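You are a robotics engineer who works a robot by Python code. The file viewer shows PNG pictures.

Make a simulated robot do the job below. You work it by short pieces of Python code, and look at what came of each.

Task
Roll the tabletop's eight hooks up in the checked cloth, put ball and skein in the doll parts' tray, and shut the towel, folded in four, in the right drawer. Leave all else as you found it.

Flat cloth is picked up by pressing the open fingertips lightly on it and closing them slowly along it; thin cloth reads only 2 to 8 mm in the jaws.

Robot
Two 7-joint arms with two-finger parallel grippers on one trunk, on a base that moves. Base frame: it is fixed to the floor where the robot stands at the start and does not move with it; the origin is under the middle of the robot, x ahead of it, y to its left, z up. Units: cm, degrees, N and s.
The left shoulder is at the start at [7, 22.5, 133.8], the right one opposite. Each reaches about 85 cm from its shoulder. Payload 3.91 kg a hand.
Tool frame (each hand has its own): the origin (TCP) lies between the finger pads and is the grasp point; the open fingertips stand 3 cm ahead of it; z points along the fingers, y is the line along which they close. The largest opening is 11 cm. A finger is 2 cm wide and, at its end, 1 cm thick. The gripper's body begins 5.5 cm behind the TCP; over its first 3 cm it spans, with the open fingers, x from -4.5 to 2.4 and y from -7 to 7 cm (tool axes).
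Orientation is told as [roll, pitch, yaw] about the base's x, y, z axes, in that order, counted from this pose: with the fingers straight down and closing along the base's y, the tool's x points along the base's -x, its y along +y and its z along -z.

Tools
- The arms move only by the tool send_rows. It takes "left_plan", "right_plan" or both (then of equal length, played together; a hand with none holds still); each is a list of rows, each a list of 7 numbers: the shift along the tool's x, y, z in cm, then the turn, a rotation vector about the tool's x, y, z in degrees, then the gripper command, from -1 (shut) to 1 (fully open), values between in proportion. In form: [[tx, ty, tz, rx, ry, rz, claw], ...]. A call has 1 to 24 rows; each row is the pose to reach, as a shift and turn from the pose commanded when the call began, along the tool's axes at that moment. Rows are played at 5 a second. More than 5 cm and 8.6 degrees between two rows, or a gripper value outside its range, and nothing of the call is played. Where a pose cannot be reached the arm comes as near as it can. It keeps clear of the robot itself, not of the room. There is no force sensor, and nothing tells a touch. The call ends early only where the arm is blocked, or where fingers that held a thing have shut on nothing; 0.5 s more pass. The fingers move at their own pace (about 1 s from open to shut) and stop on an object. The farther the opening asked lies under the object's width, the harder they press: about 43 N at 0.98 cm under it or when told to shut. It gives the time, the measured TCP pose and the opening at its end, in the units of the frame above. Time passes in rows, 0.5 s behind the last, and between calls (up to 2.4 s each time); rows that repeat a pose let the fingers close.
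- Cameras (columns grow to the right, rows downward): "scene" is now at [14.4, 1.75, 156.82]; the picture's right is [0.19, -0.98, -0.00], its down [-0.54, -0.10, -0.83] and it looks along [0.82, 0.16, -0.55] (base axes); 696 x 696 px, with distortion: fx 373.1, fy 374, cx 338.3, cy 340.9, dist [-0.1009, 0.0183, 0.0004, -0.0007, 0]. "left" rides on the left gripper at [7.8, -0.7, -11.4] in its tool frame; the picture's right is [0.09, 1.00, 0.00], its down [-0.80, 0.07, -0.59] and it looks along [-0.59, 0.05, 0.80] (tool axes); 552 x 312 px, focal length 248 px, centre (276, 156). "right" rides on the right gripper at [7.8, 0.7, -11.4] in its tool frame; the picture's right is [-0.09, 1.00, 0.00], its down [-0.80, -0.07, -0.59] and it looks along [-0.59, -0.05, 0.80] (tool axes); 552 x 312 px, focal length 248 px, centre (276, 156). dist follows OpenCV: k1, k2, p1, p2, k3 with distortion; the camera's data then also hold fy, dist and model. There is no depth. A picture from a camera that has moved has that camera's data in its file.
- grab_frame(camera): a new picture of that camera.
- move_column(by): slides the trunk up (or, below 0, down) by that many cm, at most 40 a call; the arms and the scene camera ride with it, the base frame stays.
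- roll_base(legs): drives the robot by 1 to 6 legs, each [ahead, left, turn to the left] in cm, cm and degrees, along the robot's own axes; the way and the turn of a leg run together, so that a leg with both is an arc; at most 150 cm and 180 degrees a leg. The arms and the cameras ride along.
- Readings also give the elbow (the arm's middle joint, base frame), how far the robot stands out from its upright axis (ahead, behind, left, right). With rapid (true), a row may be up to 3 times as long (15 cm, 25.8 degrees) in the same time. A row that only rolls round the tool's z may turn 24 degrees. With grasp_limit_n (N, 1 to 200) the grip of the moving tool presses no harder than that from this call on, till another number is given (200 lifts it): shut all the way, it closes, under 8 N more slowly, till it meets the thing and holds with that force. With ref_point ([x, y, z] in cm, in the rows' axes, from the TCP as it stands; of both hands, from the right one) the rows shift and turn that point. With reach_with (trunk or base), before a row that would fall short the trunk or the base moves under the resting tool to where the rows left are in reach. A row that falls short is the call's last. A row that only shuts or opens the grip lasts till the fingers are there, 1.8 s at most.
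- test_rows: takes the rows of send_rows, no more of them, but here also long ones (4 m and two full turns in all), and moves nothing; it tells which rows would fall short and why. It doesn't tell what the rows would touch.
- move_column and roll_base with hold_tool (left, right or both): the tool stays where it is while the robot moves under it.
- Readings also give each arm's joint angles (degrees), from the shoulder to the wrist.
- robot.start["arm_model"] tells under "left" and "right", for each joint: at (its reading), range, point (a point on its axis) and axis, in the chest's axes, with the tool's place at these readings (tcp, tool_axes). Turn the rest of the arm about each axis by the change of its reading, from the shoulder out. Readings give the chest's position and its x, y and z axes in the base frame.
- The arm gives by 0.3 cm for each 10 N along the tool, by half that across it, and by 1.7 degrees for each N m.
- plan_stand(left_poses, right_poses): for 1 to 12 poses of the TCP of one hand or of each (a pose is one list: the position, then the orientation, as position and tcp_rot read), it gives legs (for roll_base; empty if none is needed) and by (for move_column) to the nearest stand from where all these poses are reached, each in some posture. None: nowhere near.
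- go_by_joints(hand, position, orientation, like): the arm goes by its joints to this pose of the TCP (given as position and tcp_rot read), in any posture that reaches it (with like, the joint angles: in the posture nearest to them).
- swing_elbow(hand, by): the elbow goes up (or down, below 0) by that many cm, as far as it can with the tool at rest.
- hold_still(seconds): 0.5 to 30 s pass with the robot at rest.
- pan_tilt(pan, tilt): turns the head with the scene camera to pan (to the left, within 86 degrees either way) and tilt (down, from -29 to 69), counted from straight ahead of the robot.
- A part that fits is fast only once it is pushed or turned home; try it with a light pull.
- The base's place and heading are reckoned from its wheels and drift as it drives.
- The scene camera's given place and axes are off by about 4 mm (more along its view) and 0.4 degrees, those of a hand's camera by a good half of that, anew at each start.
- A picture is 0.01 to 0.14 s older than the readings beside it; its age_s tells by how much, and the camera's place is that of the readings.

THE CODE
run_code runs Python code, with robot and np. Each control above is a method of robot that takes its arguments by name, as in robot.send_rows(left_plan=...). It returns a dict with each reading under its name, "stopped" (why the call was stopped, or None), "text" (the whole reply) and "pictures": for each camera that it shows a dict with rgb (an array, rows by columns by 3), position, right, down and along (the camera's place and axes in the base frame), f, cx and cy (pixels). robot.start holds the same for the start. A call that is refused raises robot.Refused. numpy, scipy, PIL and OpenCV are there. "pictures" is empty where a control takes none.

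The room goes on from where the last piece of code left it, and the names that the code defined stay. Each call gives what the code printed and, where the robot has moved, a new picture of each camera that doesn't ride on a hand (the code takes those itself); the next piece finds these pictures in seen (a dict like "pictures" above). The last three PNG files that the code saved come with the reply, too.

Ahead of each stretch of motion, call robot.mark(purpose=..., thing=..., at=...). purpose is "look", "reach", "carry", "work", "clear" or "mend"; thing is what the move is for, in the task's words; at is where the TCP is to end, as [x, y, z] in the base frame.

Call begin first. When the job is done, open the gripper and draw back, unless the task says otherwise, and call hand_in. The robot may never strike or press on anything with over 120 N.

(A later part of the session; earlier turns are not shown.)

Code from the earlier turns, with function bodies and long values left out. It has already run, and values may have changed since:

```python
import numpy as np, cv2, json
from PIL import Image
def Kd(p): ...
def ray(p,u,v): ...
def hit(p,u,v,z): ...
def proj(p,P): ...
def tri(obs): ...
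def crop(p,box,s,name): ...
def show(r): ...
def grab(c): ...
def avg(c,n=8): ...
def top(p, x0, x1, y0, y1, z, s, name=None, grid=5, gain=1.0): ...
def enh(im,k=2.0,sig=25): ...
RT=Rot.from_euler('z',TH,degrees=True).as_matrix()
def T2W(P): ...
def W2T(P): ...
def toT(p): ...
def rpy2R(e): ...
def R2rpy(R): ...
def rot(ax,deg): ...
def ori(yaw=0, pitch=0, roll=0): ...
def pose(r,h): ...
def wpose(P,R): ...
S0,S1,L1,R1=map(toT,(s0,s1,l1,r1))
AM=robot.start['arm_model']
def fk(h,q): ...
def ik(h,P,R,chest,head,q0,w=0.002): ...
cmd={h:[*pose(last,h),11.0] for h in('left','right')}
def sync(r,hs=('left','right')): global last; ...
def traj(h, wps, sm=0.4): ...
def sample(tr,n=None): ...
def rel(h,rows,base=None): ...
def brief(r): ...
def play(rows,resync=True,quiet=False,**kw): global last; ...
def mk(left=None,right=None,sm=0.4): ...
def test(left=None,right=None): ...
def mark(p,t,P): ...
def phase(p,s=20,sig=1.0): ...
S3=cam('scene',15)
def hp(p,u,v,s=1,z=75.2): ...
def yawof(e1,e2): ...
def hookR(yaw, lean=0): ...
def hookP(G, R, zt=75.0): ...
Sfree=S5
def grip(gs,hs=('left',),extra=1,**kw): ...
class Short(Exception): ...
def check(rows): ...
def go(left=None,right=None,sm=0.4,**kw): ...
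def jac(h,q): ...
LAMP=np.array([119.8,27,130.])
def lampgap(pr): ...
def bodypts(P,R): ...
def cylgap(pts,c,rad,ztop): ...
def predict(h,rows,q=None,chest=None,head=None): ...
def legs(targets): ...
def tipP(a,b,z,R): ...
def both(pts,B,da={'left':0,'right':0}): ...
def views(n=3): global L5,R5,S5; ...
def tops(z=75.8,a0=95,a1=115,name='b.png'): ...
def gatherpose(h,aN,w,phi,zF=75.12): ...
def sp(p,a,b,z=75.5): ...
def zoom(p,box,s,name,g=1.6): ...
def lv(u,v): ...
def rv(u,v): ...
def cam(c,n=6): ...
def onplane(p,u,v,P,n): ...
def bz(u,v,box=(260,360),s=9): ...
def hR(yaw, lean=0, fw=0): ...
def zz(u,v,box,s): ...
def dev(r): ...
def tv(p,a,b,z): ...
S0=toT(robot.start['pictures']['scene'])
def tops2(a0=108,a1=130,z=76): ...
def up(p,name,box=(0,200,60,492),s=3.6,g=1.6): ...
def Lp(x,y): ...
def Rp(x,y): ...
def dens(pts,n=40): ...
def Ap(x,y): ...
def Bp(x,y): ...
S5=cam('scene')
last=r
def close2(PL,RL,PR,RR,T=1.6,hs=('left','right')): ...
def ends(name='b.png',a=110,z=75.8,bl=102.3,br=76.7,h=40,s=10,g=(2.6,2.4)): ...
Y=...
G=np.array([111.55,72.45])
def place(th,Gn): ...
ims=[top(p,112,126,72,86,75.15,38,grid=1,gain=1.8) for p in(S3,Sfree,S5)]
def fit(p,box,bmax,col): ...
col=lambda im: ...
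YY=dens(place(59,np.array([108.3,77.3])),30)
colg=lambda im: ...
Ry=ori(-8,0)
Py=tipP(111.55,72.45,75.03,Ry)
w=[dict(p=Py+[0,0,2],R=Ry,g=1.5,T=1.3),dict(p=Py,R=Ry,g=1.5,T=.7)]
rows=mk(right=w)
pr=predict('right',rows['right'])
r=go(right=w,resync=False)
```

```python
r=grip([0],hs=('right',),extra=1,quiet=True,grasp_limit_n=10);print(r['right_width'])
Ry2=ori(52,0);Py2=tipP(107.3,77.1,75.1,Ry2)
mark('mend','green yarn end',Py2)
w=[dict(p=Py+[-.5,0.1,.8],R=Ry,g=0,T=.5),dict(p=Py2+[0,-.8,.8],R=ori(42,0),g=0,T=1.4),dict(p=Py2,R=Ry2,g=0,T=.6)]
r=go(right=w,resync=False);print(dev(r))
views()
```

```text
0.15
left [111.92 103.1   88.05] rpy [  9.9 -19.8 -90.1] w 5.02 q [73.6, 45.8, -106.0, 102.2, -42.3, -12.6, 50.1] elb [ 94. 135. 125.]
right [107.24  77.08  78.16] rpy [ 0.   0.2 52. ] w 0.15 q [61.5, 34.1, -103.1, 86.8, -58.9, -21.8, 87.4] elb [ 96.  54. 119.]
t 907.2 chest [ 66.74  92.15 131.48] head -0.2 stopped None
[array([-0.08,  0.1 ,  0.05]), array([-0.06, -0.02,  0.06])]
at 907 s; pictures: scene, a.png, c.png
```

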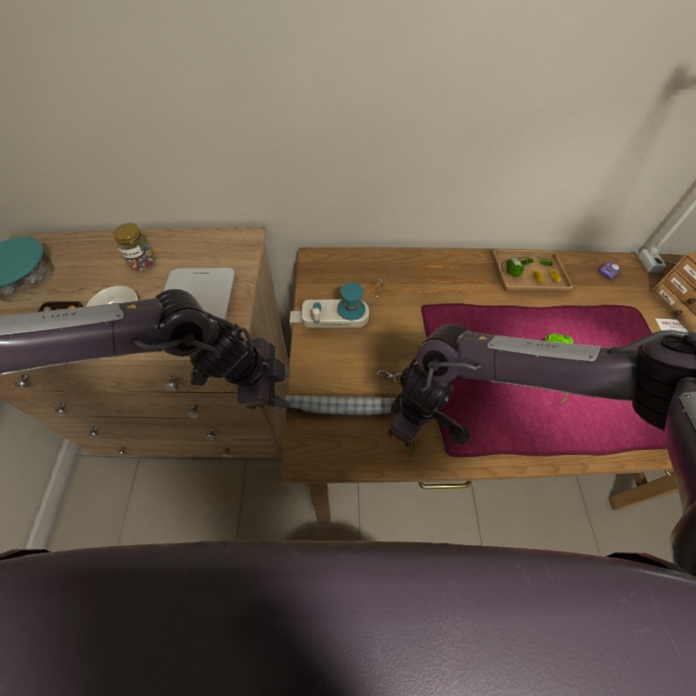

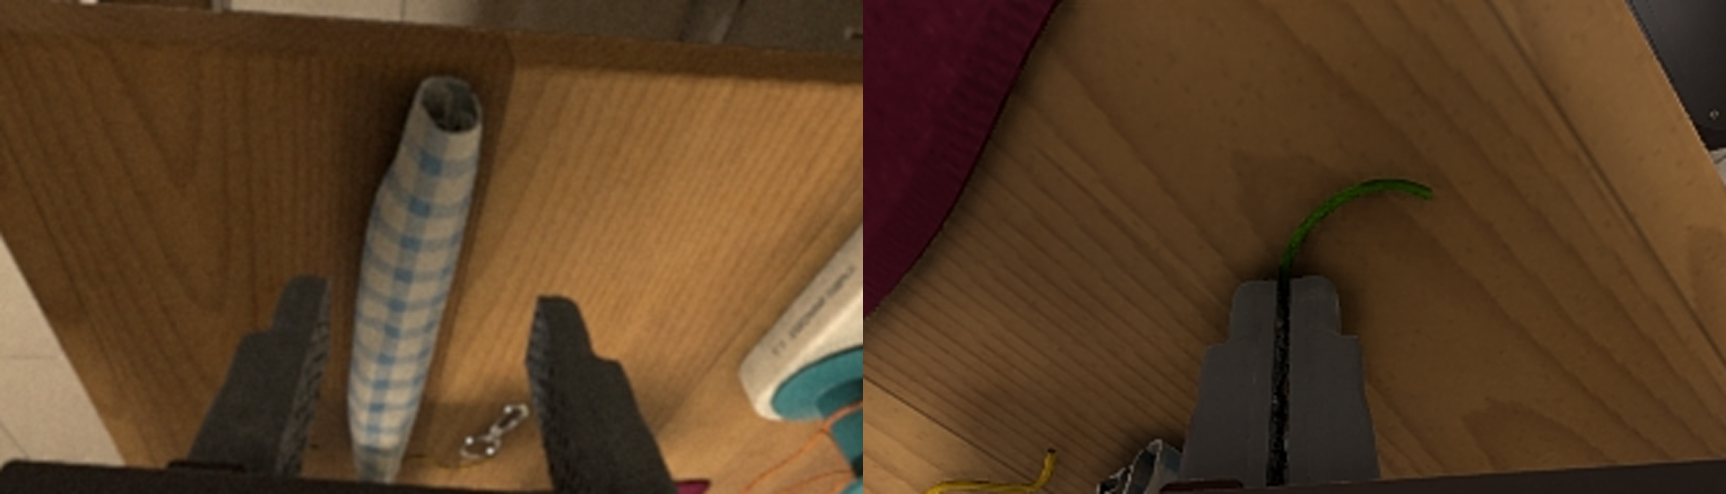

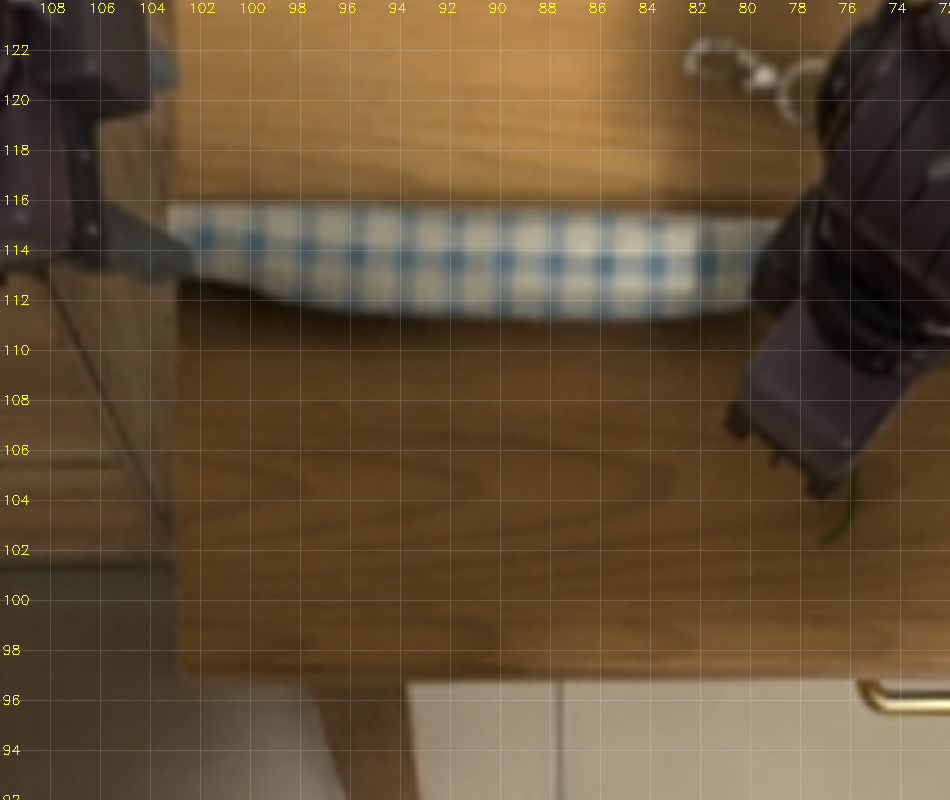

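```python
mark('clear','green yarn end',[112,72,92])
r=go(right=[dict(p=Py2+[0,0,.15],R=Ry2,g=1.4,T=.6),dict(p=Py2+[0,0,3],R=Ry2,g=2,T=.5),dict(p=[113,72,91],R=ori(40,-15),g=6,T=1.3)],left=[dict(p=cmd['left'][0],R=cmd['left'][1],g=5,T=.6),dict(p=[112,102,93],R=ori(-75,-15,-8),g=6,T=1.8)],resync=True,grasp_limit_n=40)
views();top(S5,98,126,66,108,75.2,25,'c.png',grid=2,gain=1.5)
Image.fromarray(S5['rgb'].astype(np.uint8)).resize((1392,1392),Image.BICUBIC).save('b.png')
print(AM['right']['range'],AM['left']['range'])
print(last['text'])
```

```text
left [112.   102.01  93.02] rpy [ 12.4 -11.5 -75.3] w 5.83 q [78.2, 39.8, -101.2, 108.1, -60.4, -24.8, 78.2] elb [ 97. 132. 126.]
right [112.93  71.97  91.04] rpy [ -9.8 -11.3  41.2] w 6.01 q [71.3, 51.2, -95.3, 106.4, -63.7, -28.7, 99.2] elb [ 92.  47. 125.]
t 910.9 chest [ 66.74  92.08 131.52] head -0.2 stopped None
[[-66.0, 170.0], [-23.0, 147.0], [-147.0, 147.0], [2.0, 144.0], [-84.0, 84.0], [-115.0, 115.0], [-172.0, 172.0]] [[-66.0, 170.0], [-23.0, 147.0], [-147.0, 147.0], [2.0, 144.0], [-84.0, 84.0], [-115.0, 115.0], [-172.0, 172.0]]
t: 910.9
left_position: [101.71, 112.28, 93.02]
left_tcp_rot: [12.4, -11.5, -69.8]
left_width: 5.83
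left_joint angles: [78.2, 39.8, -101.2, 108.1, -60.4, -24.8, 78.2]
left_elbow: [83.7, 141.0, 126.2]
right_position: [105.51, 82.46, 91.04]
right_tcp_rot: [-9.8, -11.3, 46.7]
right_width: 6.01
right_joint angles: [71.3, 51.2, -95.3, 106.4, -63.7, -28.7, 99.2]
right_elbow: [87.5, 56.1, 124.8]
left joints allow a turn about the tool's z of: [270.0, -100.0]
right joints allow a turn about the tool's z of: [80.0, -290.0]
trunk travel left (down, up): [-81.0, 13.0]
robot x, y, heading: [57.13, 97.69, 5.3]
stands out: [51.0, 26.0, 47.0, 52.0]
chest position: [57.61, 98.05, 131.52]
chest axes: [[0.9953, 0.0966, -0.0041], [-0.0966, 0.9953, 0.0003], [0.0041, 0.0001, 1.0]]
head pan, tilt: [0.1, 55.1]
at 911 s; pictures: scene, a.png, c.png, b.png
```

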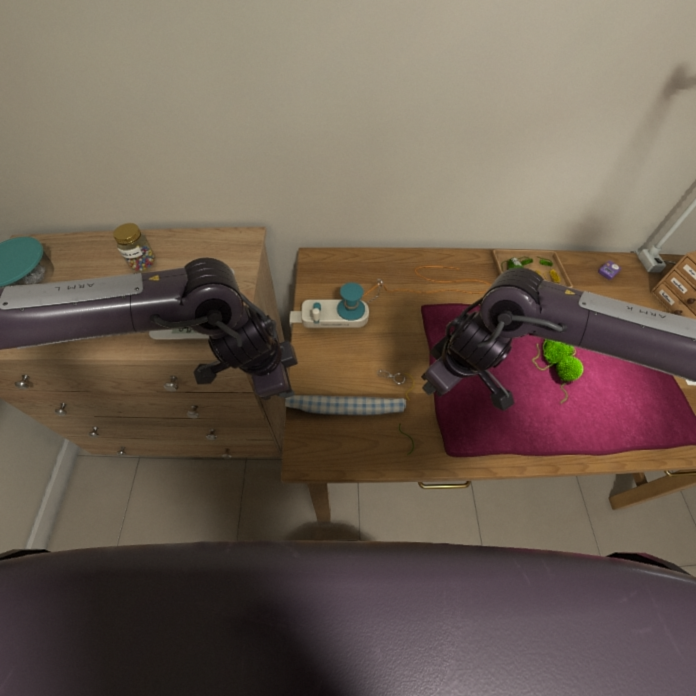

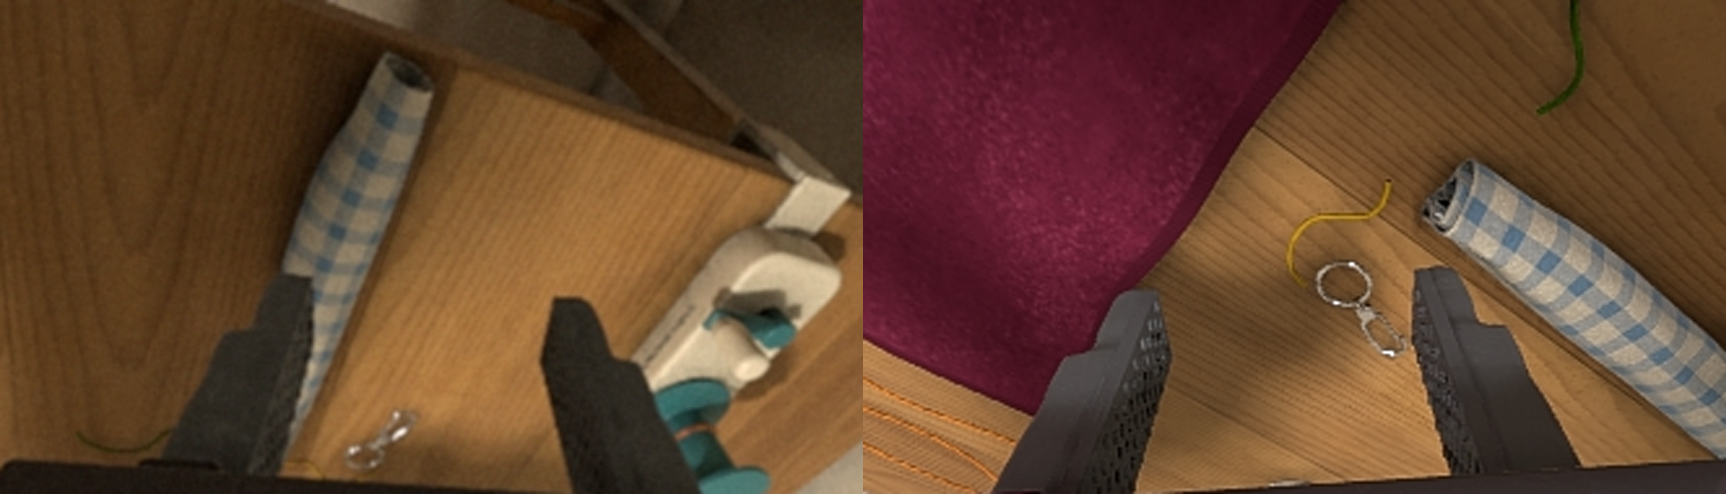

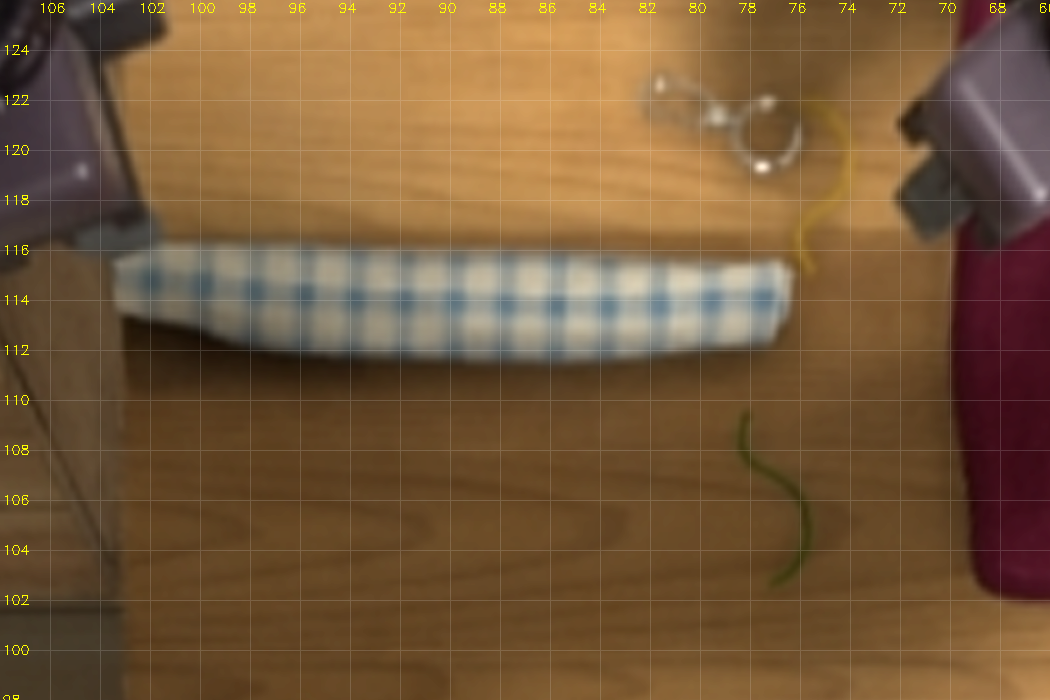

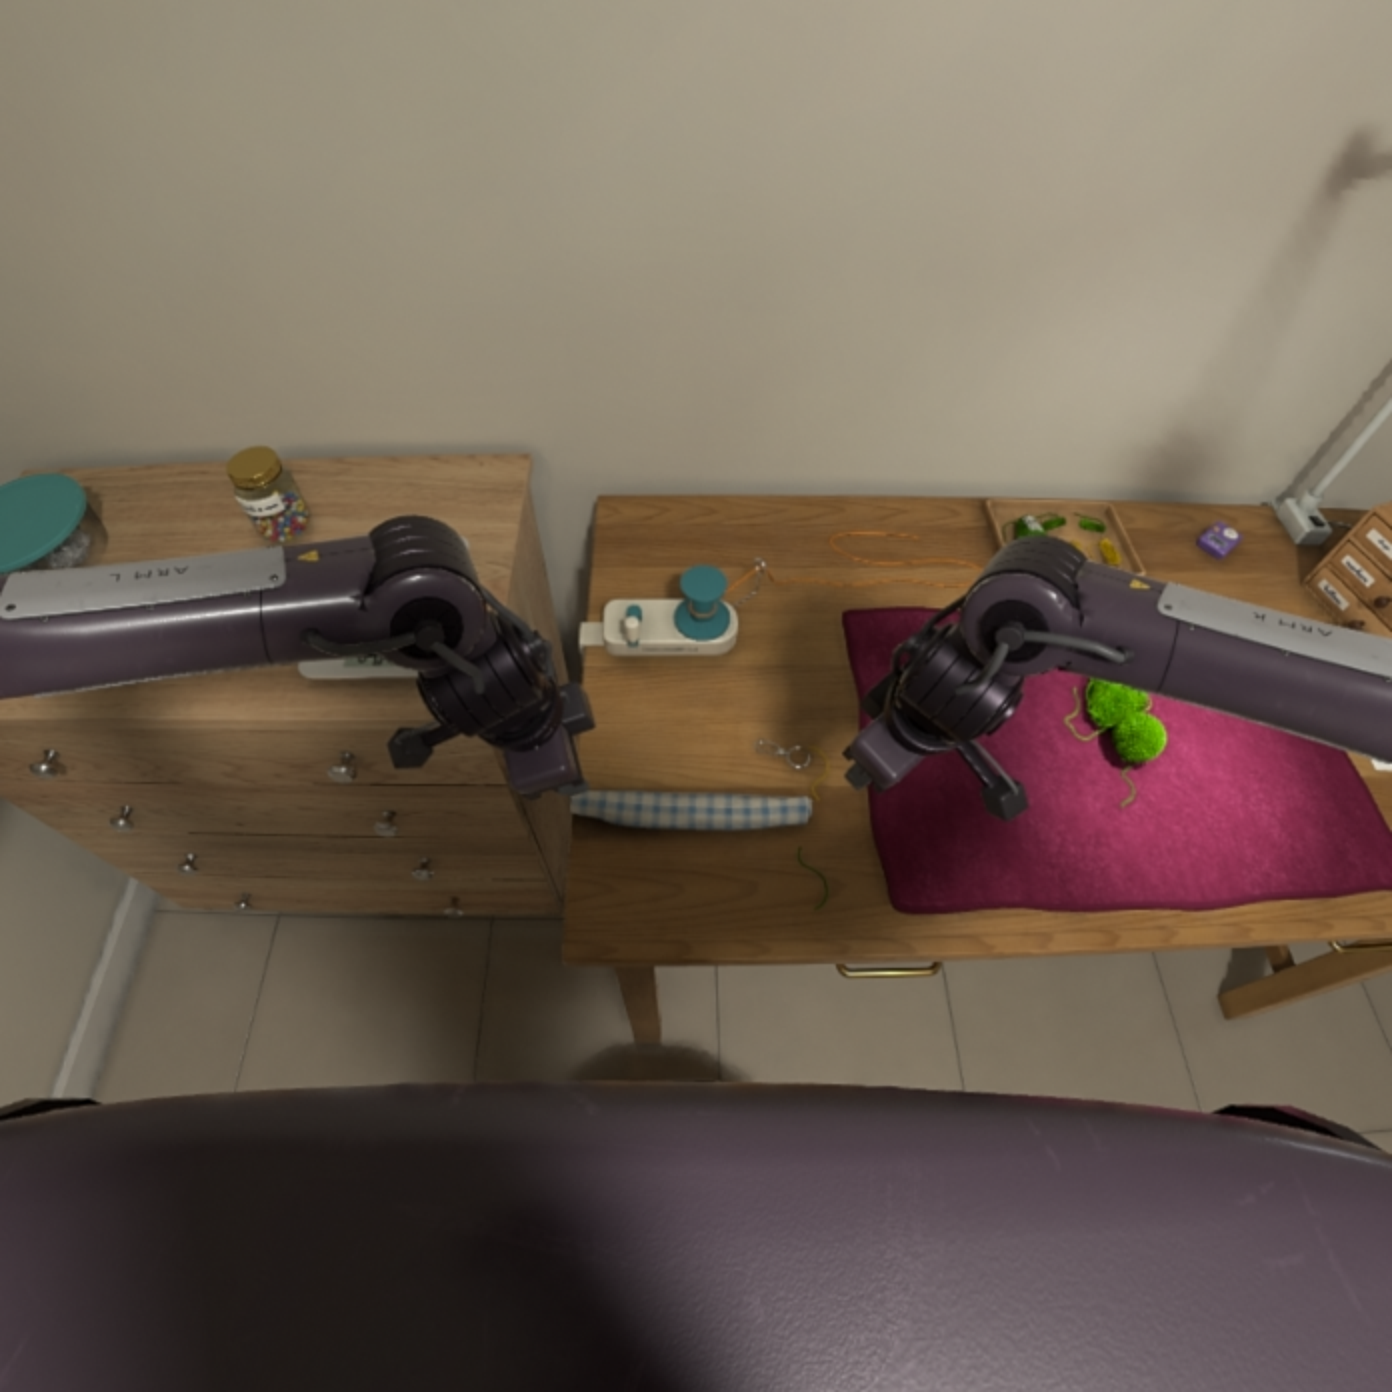

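```python
st=robot.start
for h in('left','right'): print(st[h+'_joint angles'],st[h+'_position'],st[h+'_tcp_rot'],st[h+'_elbow'])
print(LAMP)
def seg_gap(pts):
    m=99
    for a,b in((1,3),(3,4),(4,6)):
        for s in np.linspace(0,1,8): m=min(m,np.linalg.norm(pts[a]*(1-s)+pts[b]*s-LAMP)-13)
    return m
q0=np.array([10,10,-10,80,0,-40,0.])
for base in[(82,38),(86,38),(90,38),(86,45)]:
  for cz in(131,122):
    out=[]
    for P,R in[((122,37,79),ori(0,-10)),((130,37,79),ori(0,-15)),((156,31,82),ori(0,-25)),((156,39,82),ori(0,-25))]:
        q,e=ik('left',P,R,(*base,cz),0,q0);pts=fk('left',q)[2]+[*base,cz];out.append((round(e,1),q.round().astype(int).tolist(),round(seg_gap(pts))))
    print(base,cz,out)
```

```text
[2.2, 0.1, 18.2, 91.8, -8.7, -93.8, -9.5] [44.93, 33.35, 85.19] [0.0, 0.1, 0.0] [10.0, 23.2, 103.9]
[65.5, 30.5, -96.4, 89.7, -70.3, -21.0, 146.7] [42.95, -11.26, 86.66] [0.0, 0.0, 0.0] [31.3, -36.0, 122.5]
[119.8  27.  130. ]
(82, 38) 131 [(np.float64(0.0), [3, 1, -45, 86, 23, -80, 22], 23), (np.float64(0.0), [11, -5, -38, 73, 23, -72, 16], 21), (np.float64(6.9), [57, -21, -31, 8, -1, -41, 37], 12), (np.float64(4.3), [57, -16, -23, 7, 0, -40, 28], 15)]
(82, 38) 122 [(np.float64(0.0), [6, 5, -46, 101, 14, -95, 33], 24), (np.float64(0.0), [14, 0, -42, 89, 17, -88, 25], 24), (np.float64(3.7), [63, -21, -30, 11, -6, -50, 40], 15), (np.float64(1.0), [65, -17, -19, 7, 0, -49, 26], 17)]
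(86, 38) 131 [(np.float64(0.0), [0, 6, -50, 92, 26, -80, 25], 23), (np.float64(0.0), [6, -1, -43, 81, 26, -74, 18], 22), (np.float64(4.0), [55, -21, -36, 10, -3, -43, 43], 12), (np.float64(1.2), [56, -17, -25, 7, 0, -41, 30], 14)]
(86, 38) 122 [(np.float64(0.0), [4, 10, -51, 107, 14, -95, 38], 25), (np.float64(0.0), [10, 5, -46, 96, 17, -90, 30], 24), (np.float64(0.8), [61, -21, -34, 14, -9, -54, 47], 16), (np.float64(0.0), [47, -15, -20, 37, 12, -63, 14], 22)]
(90, 38) 131 [(np.float64(0.0), [-2, 10, -57, 97, 29, -81, 28], 23), (np.float64(0.0), [2, 3, -49, 87, 30, -75, 19], 22), (np.float64(1.2), [53, -21, -41, 12, -6, -45, 49], 13), (np.float64(0.0), [39, -14, -23, 34, 11, -53, 18], 19)]
(90, 38) 122 [(np.float64(0.0), [2, 15, -57, 112, 13, -96, 44], 25), (np.float64(0.0), [8, 9, -51, 103, 17, -91, 35], 24), (np.float64(0.0), [45, -21, -29, 37, 17, -64, 19], 20), (np.float64(0.0), [36, -12, -26, 55, 15, -70, 13], 25)]
(86, 45) 131 [(np.float64(0.0), [6, -3, -58, 81, 30, -80, 28], 23), (np.float64(0.0), [11, -10, -49, 69, 31, -72, 19], 22), (np.float64(7.3), [53, -21, -48, 17, -10, -45, 59], 17), (np.float64(3.6), [55, -21, -34, 8, -2, -42, 40], 18)]
(86, 45) 122 [(np.float64(0.0), [11, 2, -59, 96, 17, -96, 42], 25), (np.float64(0.0), [17, -3, -54, 86, 21, -89, 33], 24), (np.float64(4.5), [58, -21, -44, 22, -17, -54, 62], 20), (np.float64(0.4), [61, -21, -32, 13, -7, -54, 44], 21)]
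at 911 s; pictures: none, as the robot has not moved
```

```python
Image.fromarray(np.clip(S0['rgb']*1.3,0,255).astype(np.uint8)).resize((1392,1392),Image.BICUBIC).save('a.png')
```

```text
at 911 s; pictures: a.png
```

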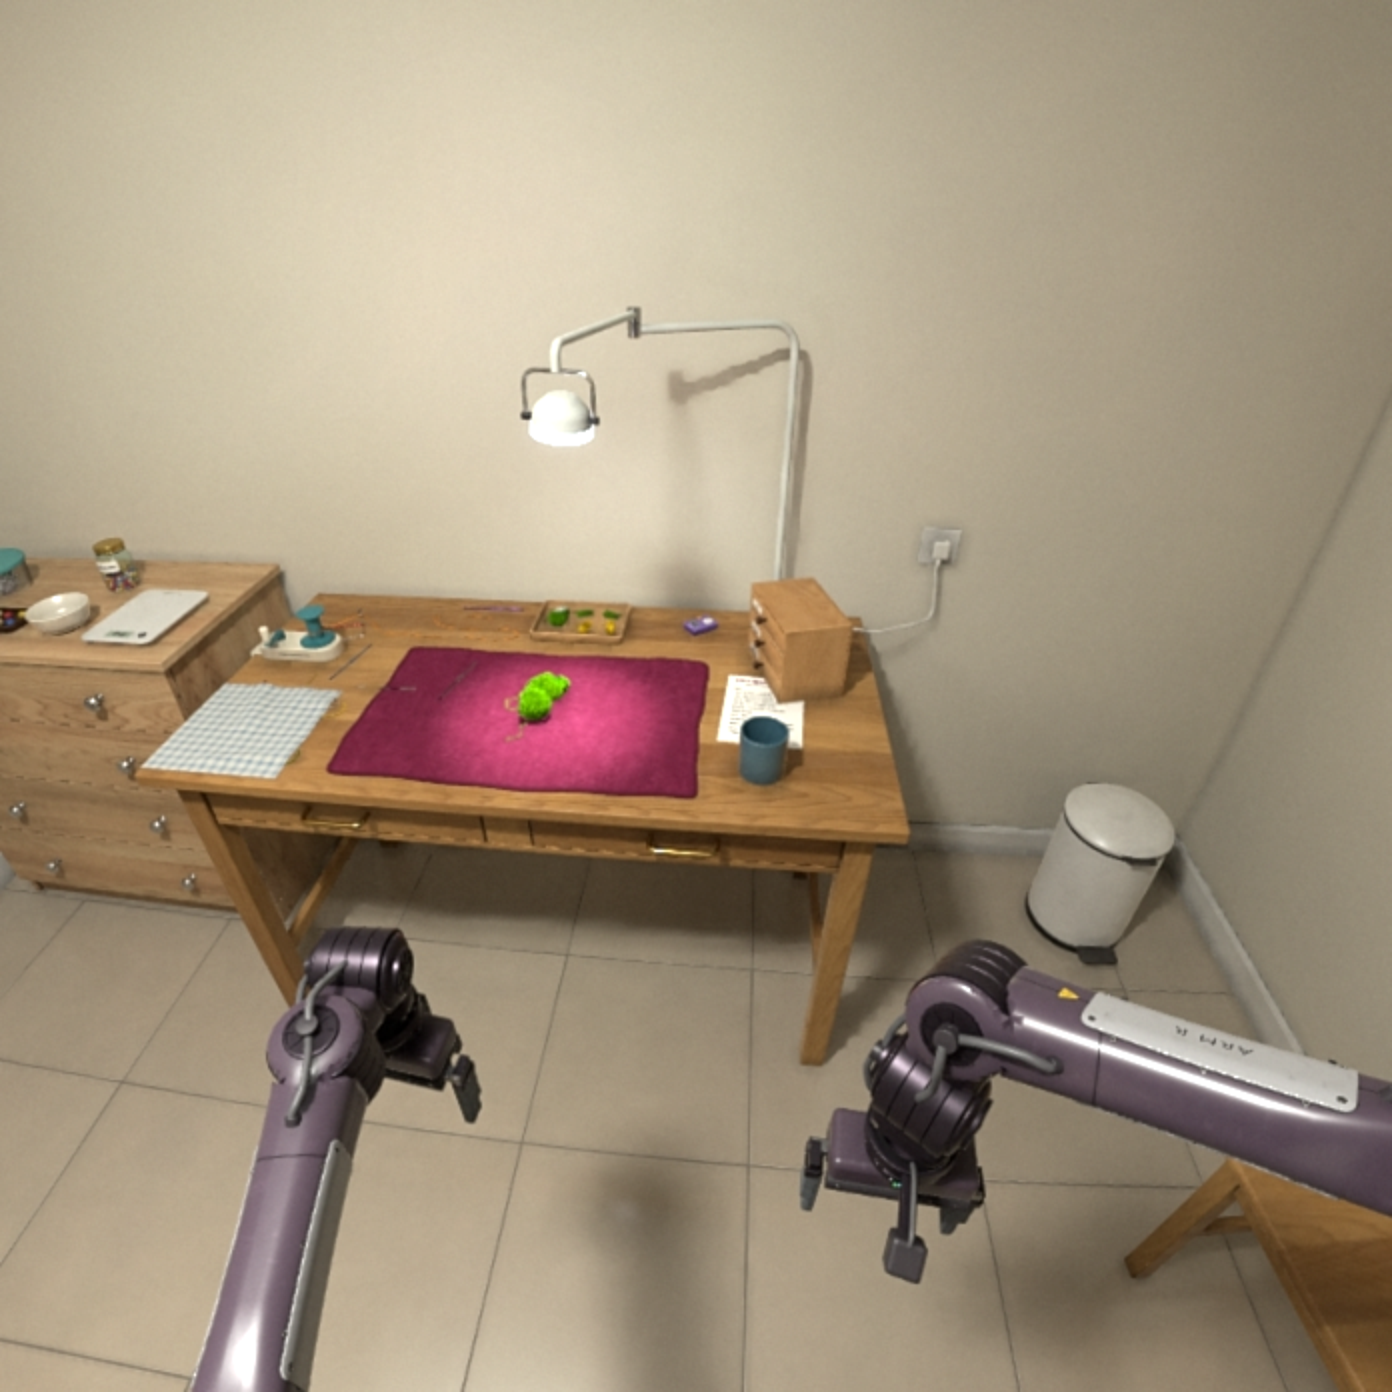

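```python
def gbj(h,P,R,like):
    r=robot.go_by_joints(hand=h,position=[float(x) for x in T2W(P)],orientation=[float(x) for x in R2rpy(RT@R)],like=[float(x) for x in like]);sync(r);brief(r);return r
ch=W2T(last['chest position'])
PLp=np.array([ch[0]+40,ch[1]+14,99]);RLp=ori(0,-20)
PRp=np.array([ch[0]+38,ch[1]-24,98]);RRp=ori(0,-20)
ql,e=ik('left',PLp,RLp,ch,0,np.array([5,8,-30,100,10,-90,20.]));print(ql.round(),e,(fk('left',ql)[2]+ch).round())
qr,e=ik('right',PRp,RRp,ch,0,np.array([5,12,-10,100,0,-90,20.]));print(qr.round(),e,(fk('right',qr)[2]+ch).round())
print(R2rpy(RT@RLp))
```

```text
[ -8.  16. -24. 130.  11. -99.  17.] 0.00039066066345842235 [[ 73. 108. 132.]
 [ 73. 115. 132.]
 [ 72. 117. 123.]
 [ 71. 122. 102.]
 [ 94. 108. 113.]
 [100. 106. 117.]
 [102. 106. 112.]]
[-20.  -4.   4. 135.  -1. -95.  -4.] 0.0011011508126763333 [[ 73.  77. 132.]
 [ 73.  70. 132.]
 [ 70.  70. 123.]
 [ 65.  71. 103.]
 [ 91.  69. 113.]
 [ 98.  68. 116.]
 [100.  68. 111.]]
[  0.  -20.    5.5]
at 911 s; pictures: none, as the robot has not moved
```

```python
PLp=np.array([ch[0]+44,ch[1]+14,98]);PRp=np.array([ch[0]+42,ch[1]-22,97])
ql,e=ik('left',PLp,RLp,ch,0,np.array([0,10,-24,115,10,-90,17.]));qr,e2=ik('right',PRp,RRp,ch,0,np.array([-5,8,-12,115,0,-90,10.]));print(ql.round(),qr.round())
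mark('reach','ball',[122,37,90])
r=gbj('right',PRp,RRp,qr)
r=gbj('left',PLp,RLp,ql)
print(r['stands out'])
```

```text
[ -3.  11. -21. 122.  10. -98.  14.] [-13.   1.  -1. 127.   1. -94.   1.]
left [111.99 102.11  93.04] rpy [ 12.3 -11.6 -75.4] w 5.83 q [78.3, 39.9, -101.1, 108.0, -60.5, -24.6, 78.1] elb [ 97. 132. 126.]
right [108.79  70.03  97.01] rpy [ -0.1 -20.   -0.1] w 6.01 q [-13.1, 0.6, -0.8, 127.8, -0.7, -94.5, 1.9] elb [ 68.  69. 102.]
t 914.5 chest [ 66.61  92.14 131.41] head -0.2 stopped None
left [110.7  106.11  98.  ] rpy [  0.  -19.9  -0.1] w 5.83 q [-2.7, 10.2, -20.6, 122.8, 7.3, -98.0, 15.6] elb [ 74. 119. 102.]
right [108.79  70.09  96.99] rpy [ -0.2 -20.1   0. ] w 6.01 q [-12.9, 0.8, -1.0, 127.6, -0.7, -94.5, 2.1] elb [ 68.  69. 102.]
t 917.9 chest [ 66.5   92.11 131.41] head -0.2 stopped None
[47.0, 26.0, 34.0, 28.0]
at 918 s; pictures: scene
```

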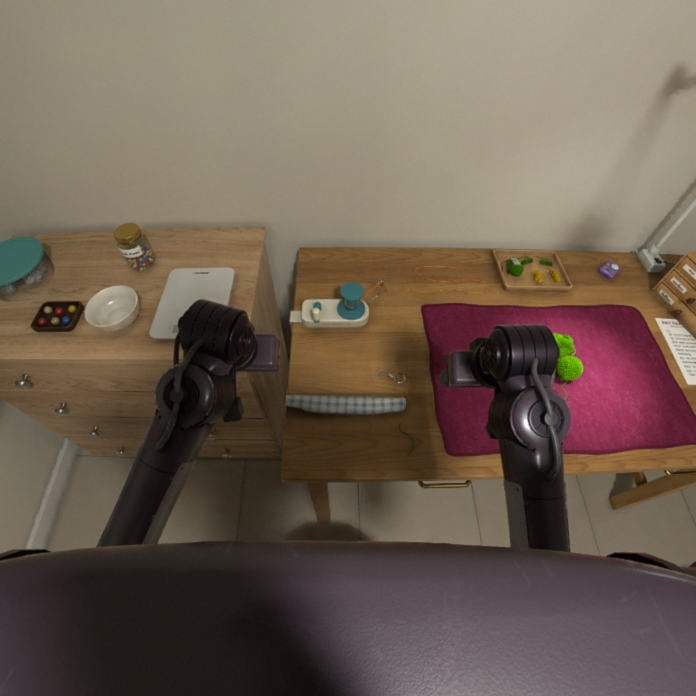

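```python
r=robot.move_column(by=-8);sync(r)
r=robot.roll_base(legs=legs([(68,40,0),(86,35,0)]));sync(r);brief(r);print(r['text'][:200])
S5=cam('scene',8);L5=cam('left',4);R5=cam('right',4)
Image.fromarray(S5['rgb'].astype(np.uint8)).resize((1392,1392),Image.BICUBIC).save('b.png')
up(L5,'a.png',box=(0,312,0,552),s=2.6,g=1.2)
```

```text
left [131.4   50.5   90.02] rpy [  0.1 -19.9   1.3] w 5.83 q [-2.4, 11.0, -21.6, 122.8, 9.7, -98.0, 14.3] elb [94. 63. 94.]
right [130.37  14.39  88.99] rpy [  0.  -20.    1.4] w 6.01 q [-13.0, 0.6, -0.8, 127.6, -0.4, -94.5, 1.5] elb [90. 13. 94.]
t 924.4 chest [ 87.59  35.4  123.44] head 1.6 stopped None
t: 924.4
left_position: [125.96, 62.86, 90.02]
left_tcp_rot: [0.1, -19.9, 6.8]
left_width: 5.83
left_joint angles: [-2.4, 11.0, -21.6, 122.8, 9.7, -98.0, 14.3]
left_elbow: [87.7, 71.8, 93.8]
right_pos
at 924 s; pictures: scene, b.png, a.png
```

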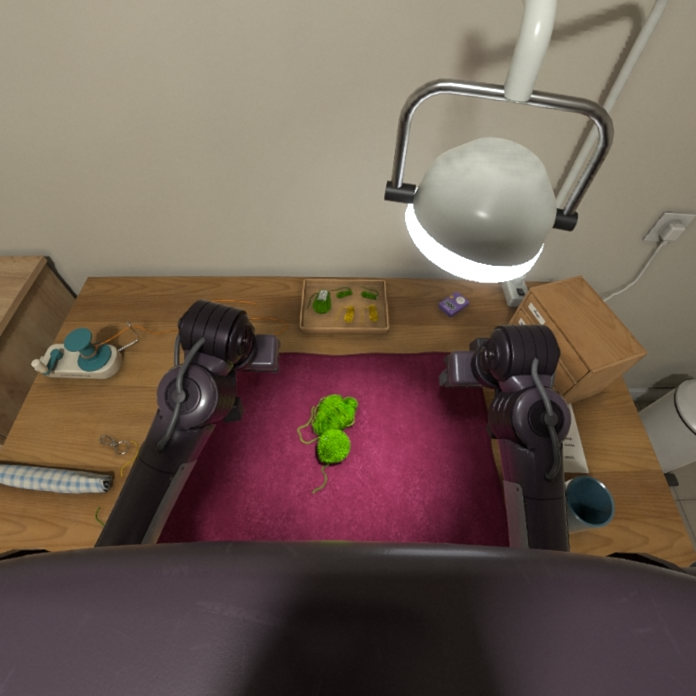

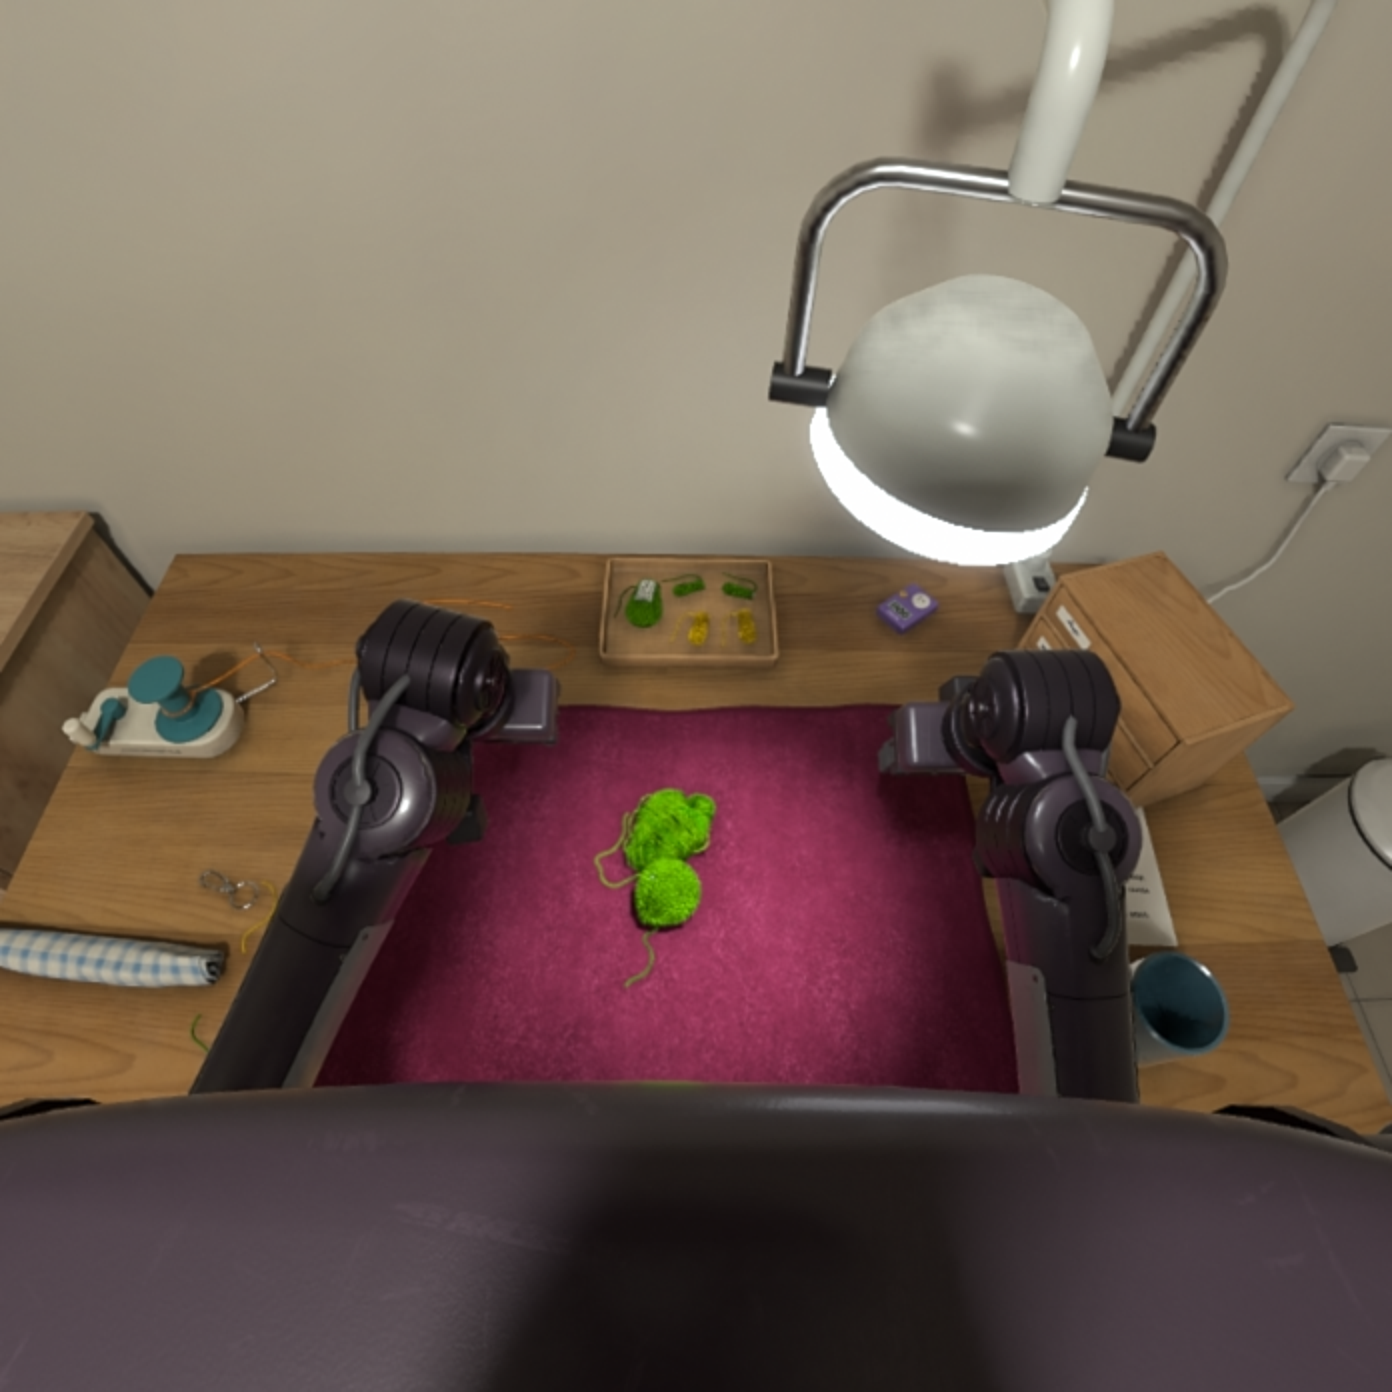

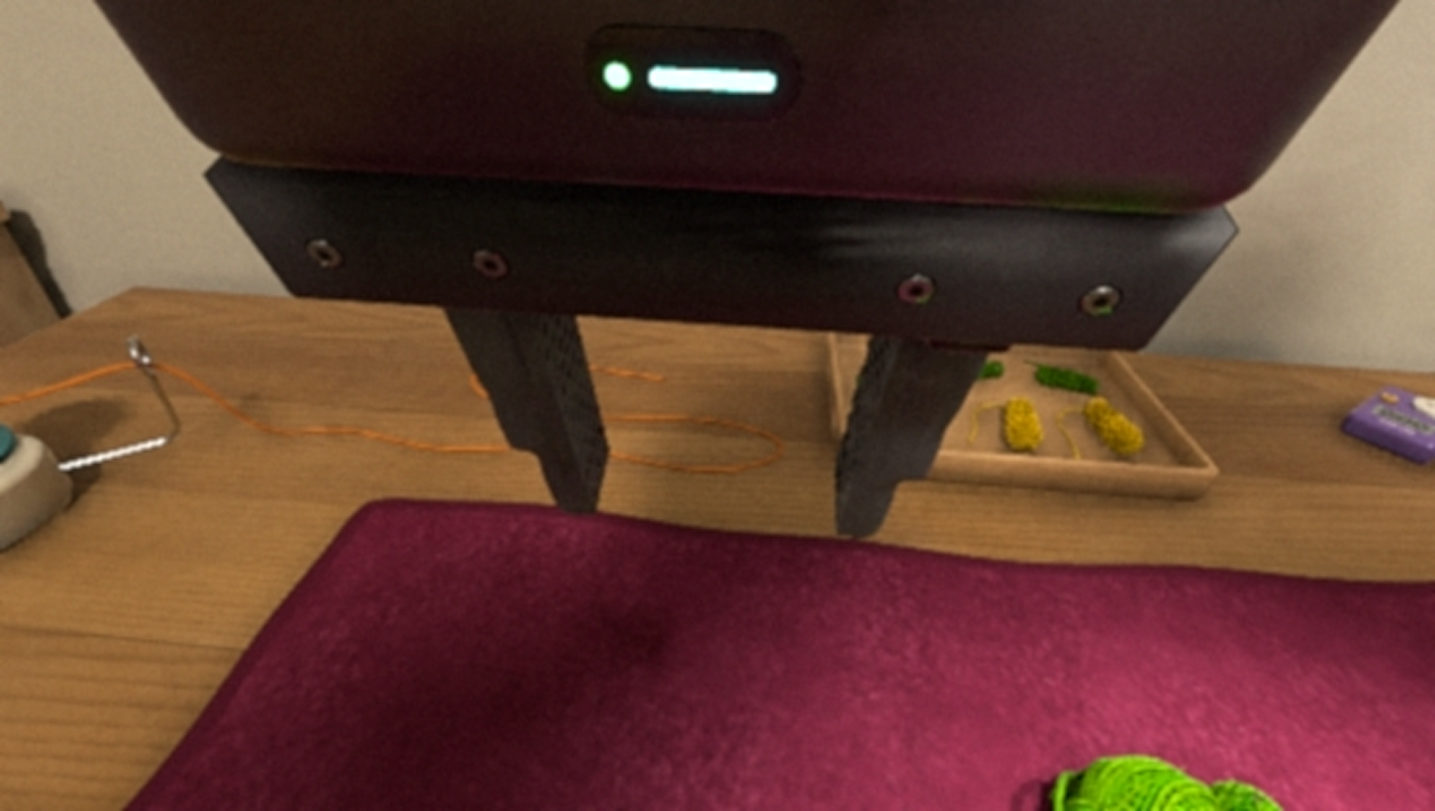

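```python
S5=cam('scene',12)
top(S5,110,138,26,50,78,36,'a.png',grid=2,gain=1.1)
top(S5,144,170,20,50,76,36,'b.png',grid=2,gain=1.3)
Image.fromarray(np.hstack([top(L5,144,170,20,50,76,26,grid=2,gain=1.3),top(R5,144,170,20,50,76,26,grid=2,gain=1.3)])).save('c.png')
```

```text
at 924 s; pictures: a.png, b.png, c.png
```

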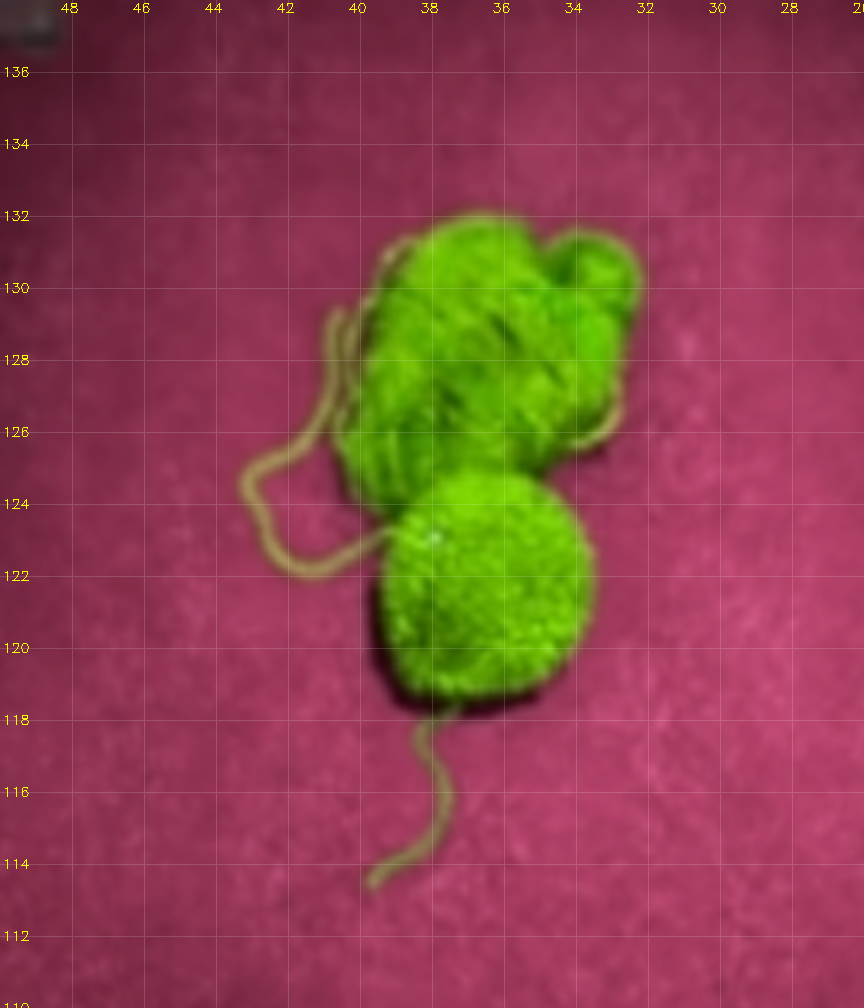

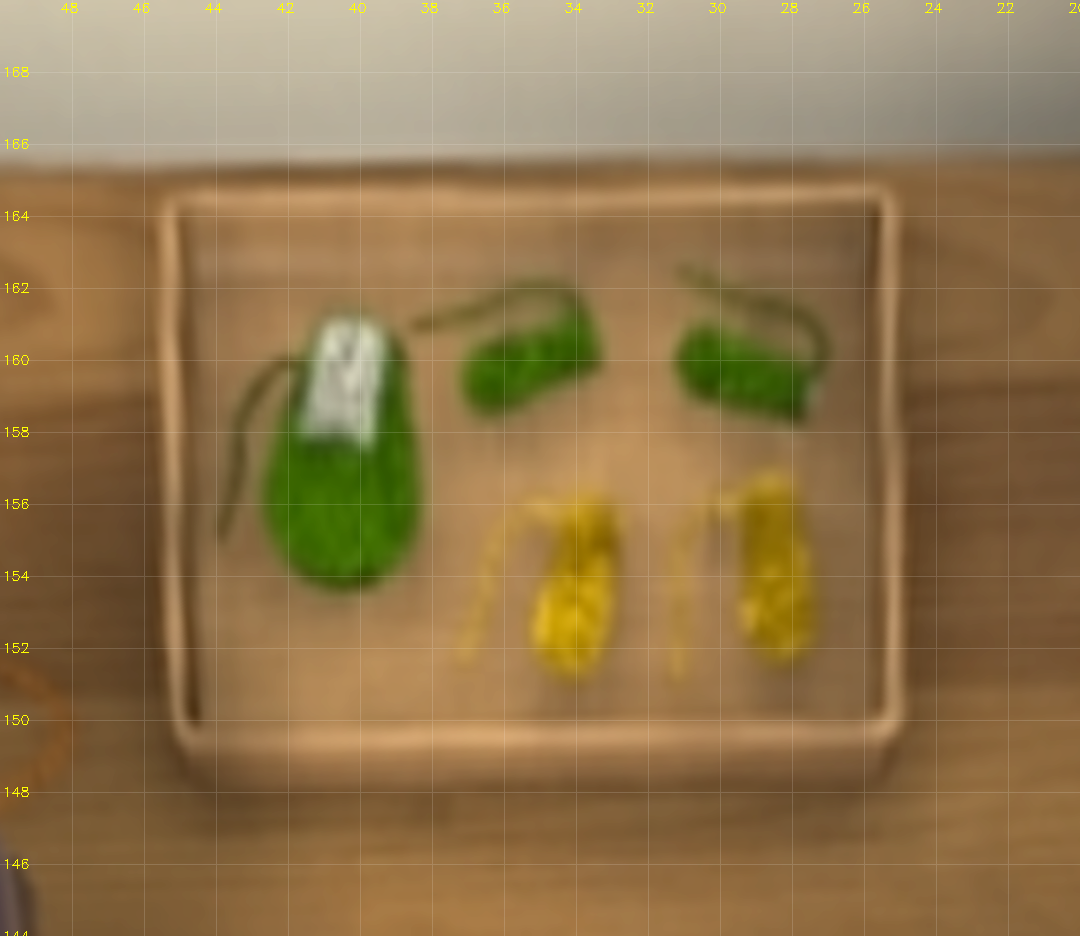

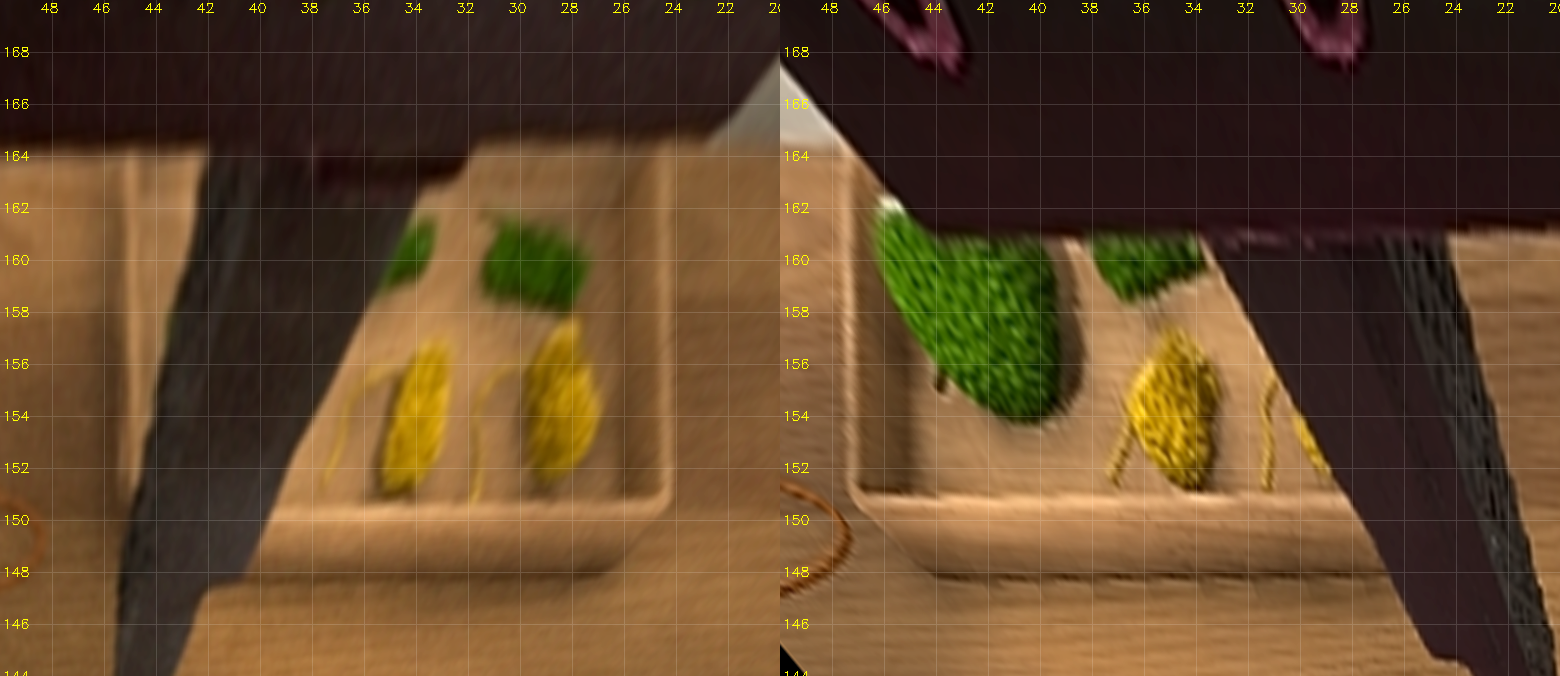

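```python
Rb=ori(0,-10);Pb=np.array([121.3,36.5,78.3])
mark('reach','ball',Pb)
w=[dict(p=Pb+[1.5,2.5,11],R=Rb,g=9,T=1.6)]
rows=mk(left=w);pr=predict('left',rows['left']);print(pr[-1][0].round(),lampgap(pr))
r=go(left=w,resync=False)
L5=cam('left',10);up(L5,'a.png',box=(0,200,110,442),s=4.6,g=1.2)
```

```text
[   3.   11.  -45.  122.   10. -109.   35.] 16.898828773306878
left [122.79  38.98  89.31] rpy [  0.2 -10.3   0.3] w 9.02 q [2.9, 12.1, -45.5, 123.1, 9.2, -109.3, 36.7] elb [96. 63. 94.]
right [130.39  14.37  88.98] rpy [  0.  -20.    1.4] w 6.01 q [-12.9, 0.6, -0.8, 127.5, -0.4, -94.5, 1.6] elb [90. 13. 94.]
t 926.8 chest [ 87.58  35.36 123.44] head 1.6 stopped None
at 927 s; pictures: scene, a.png
```

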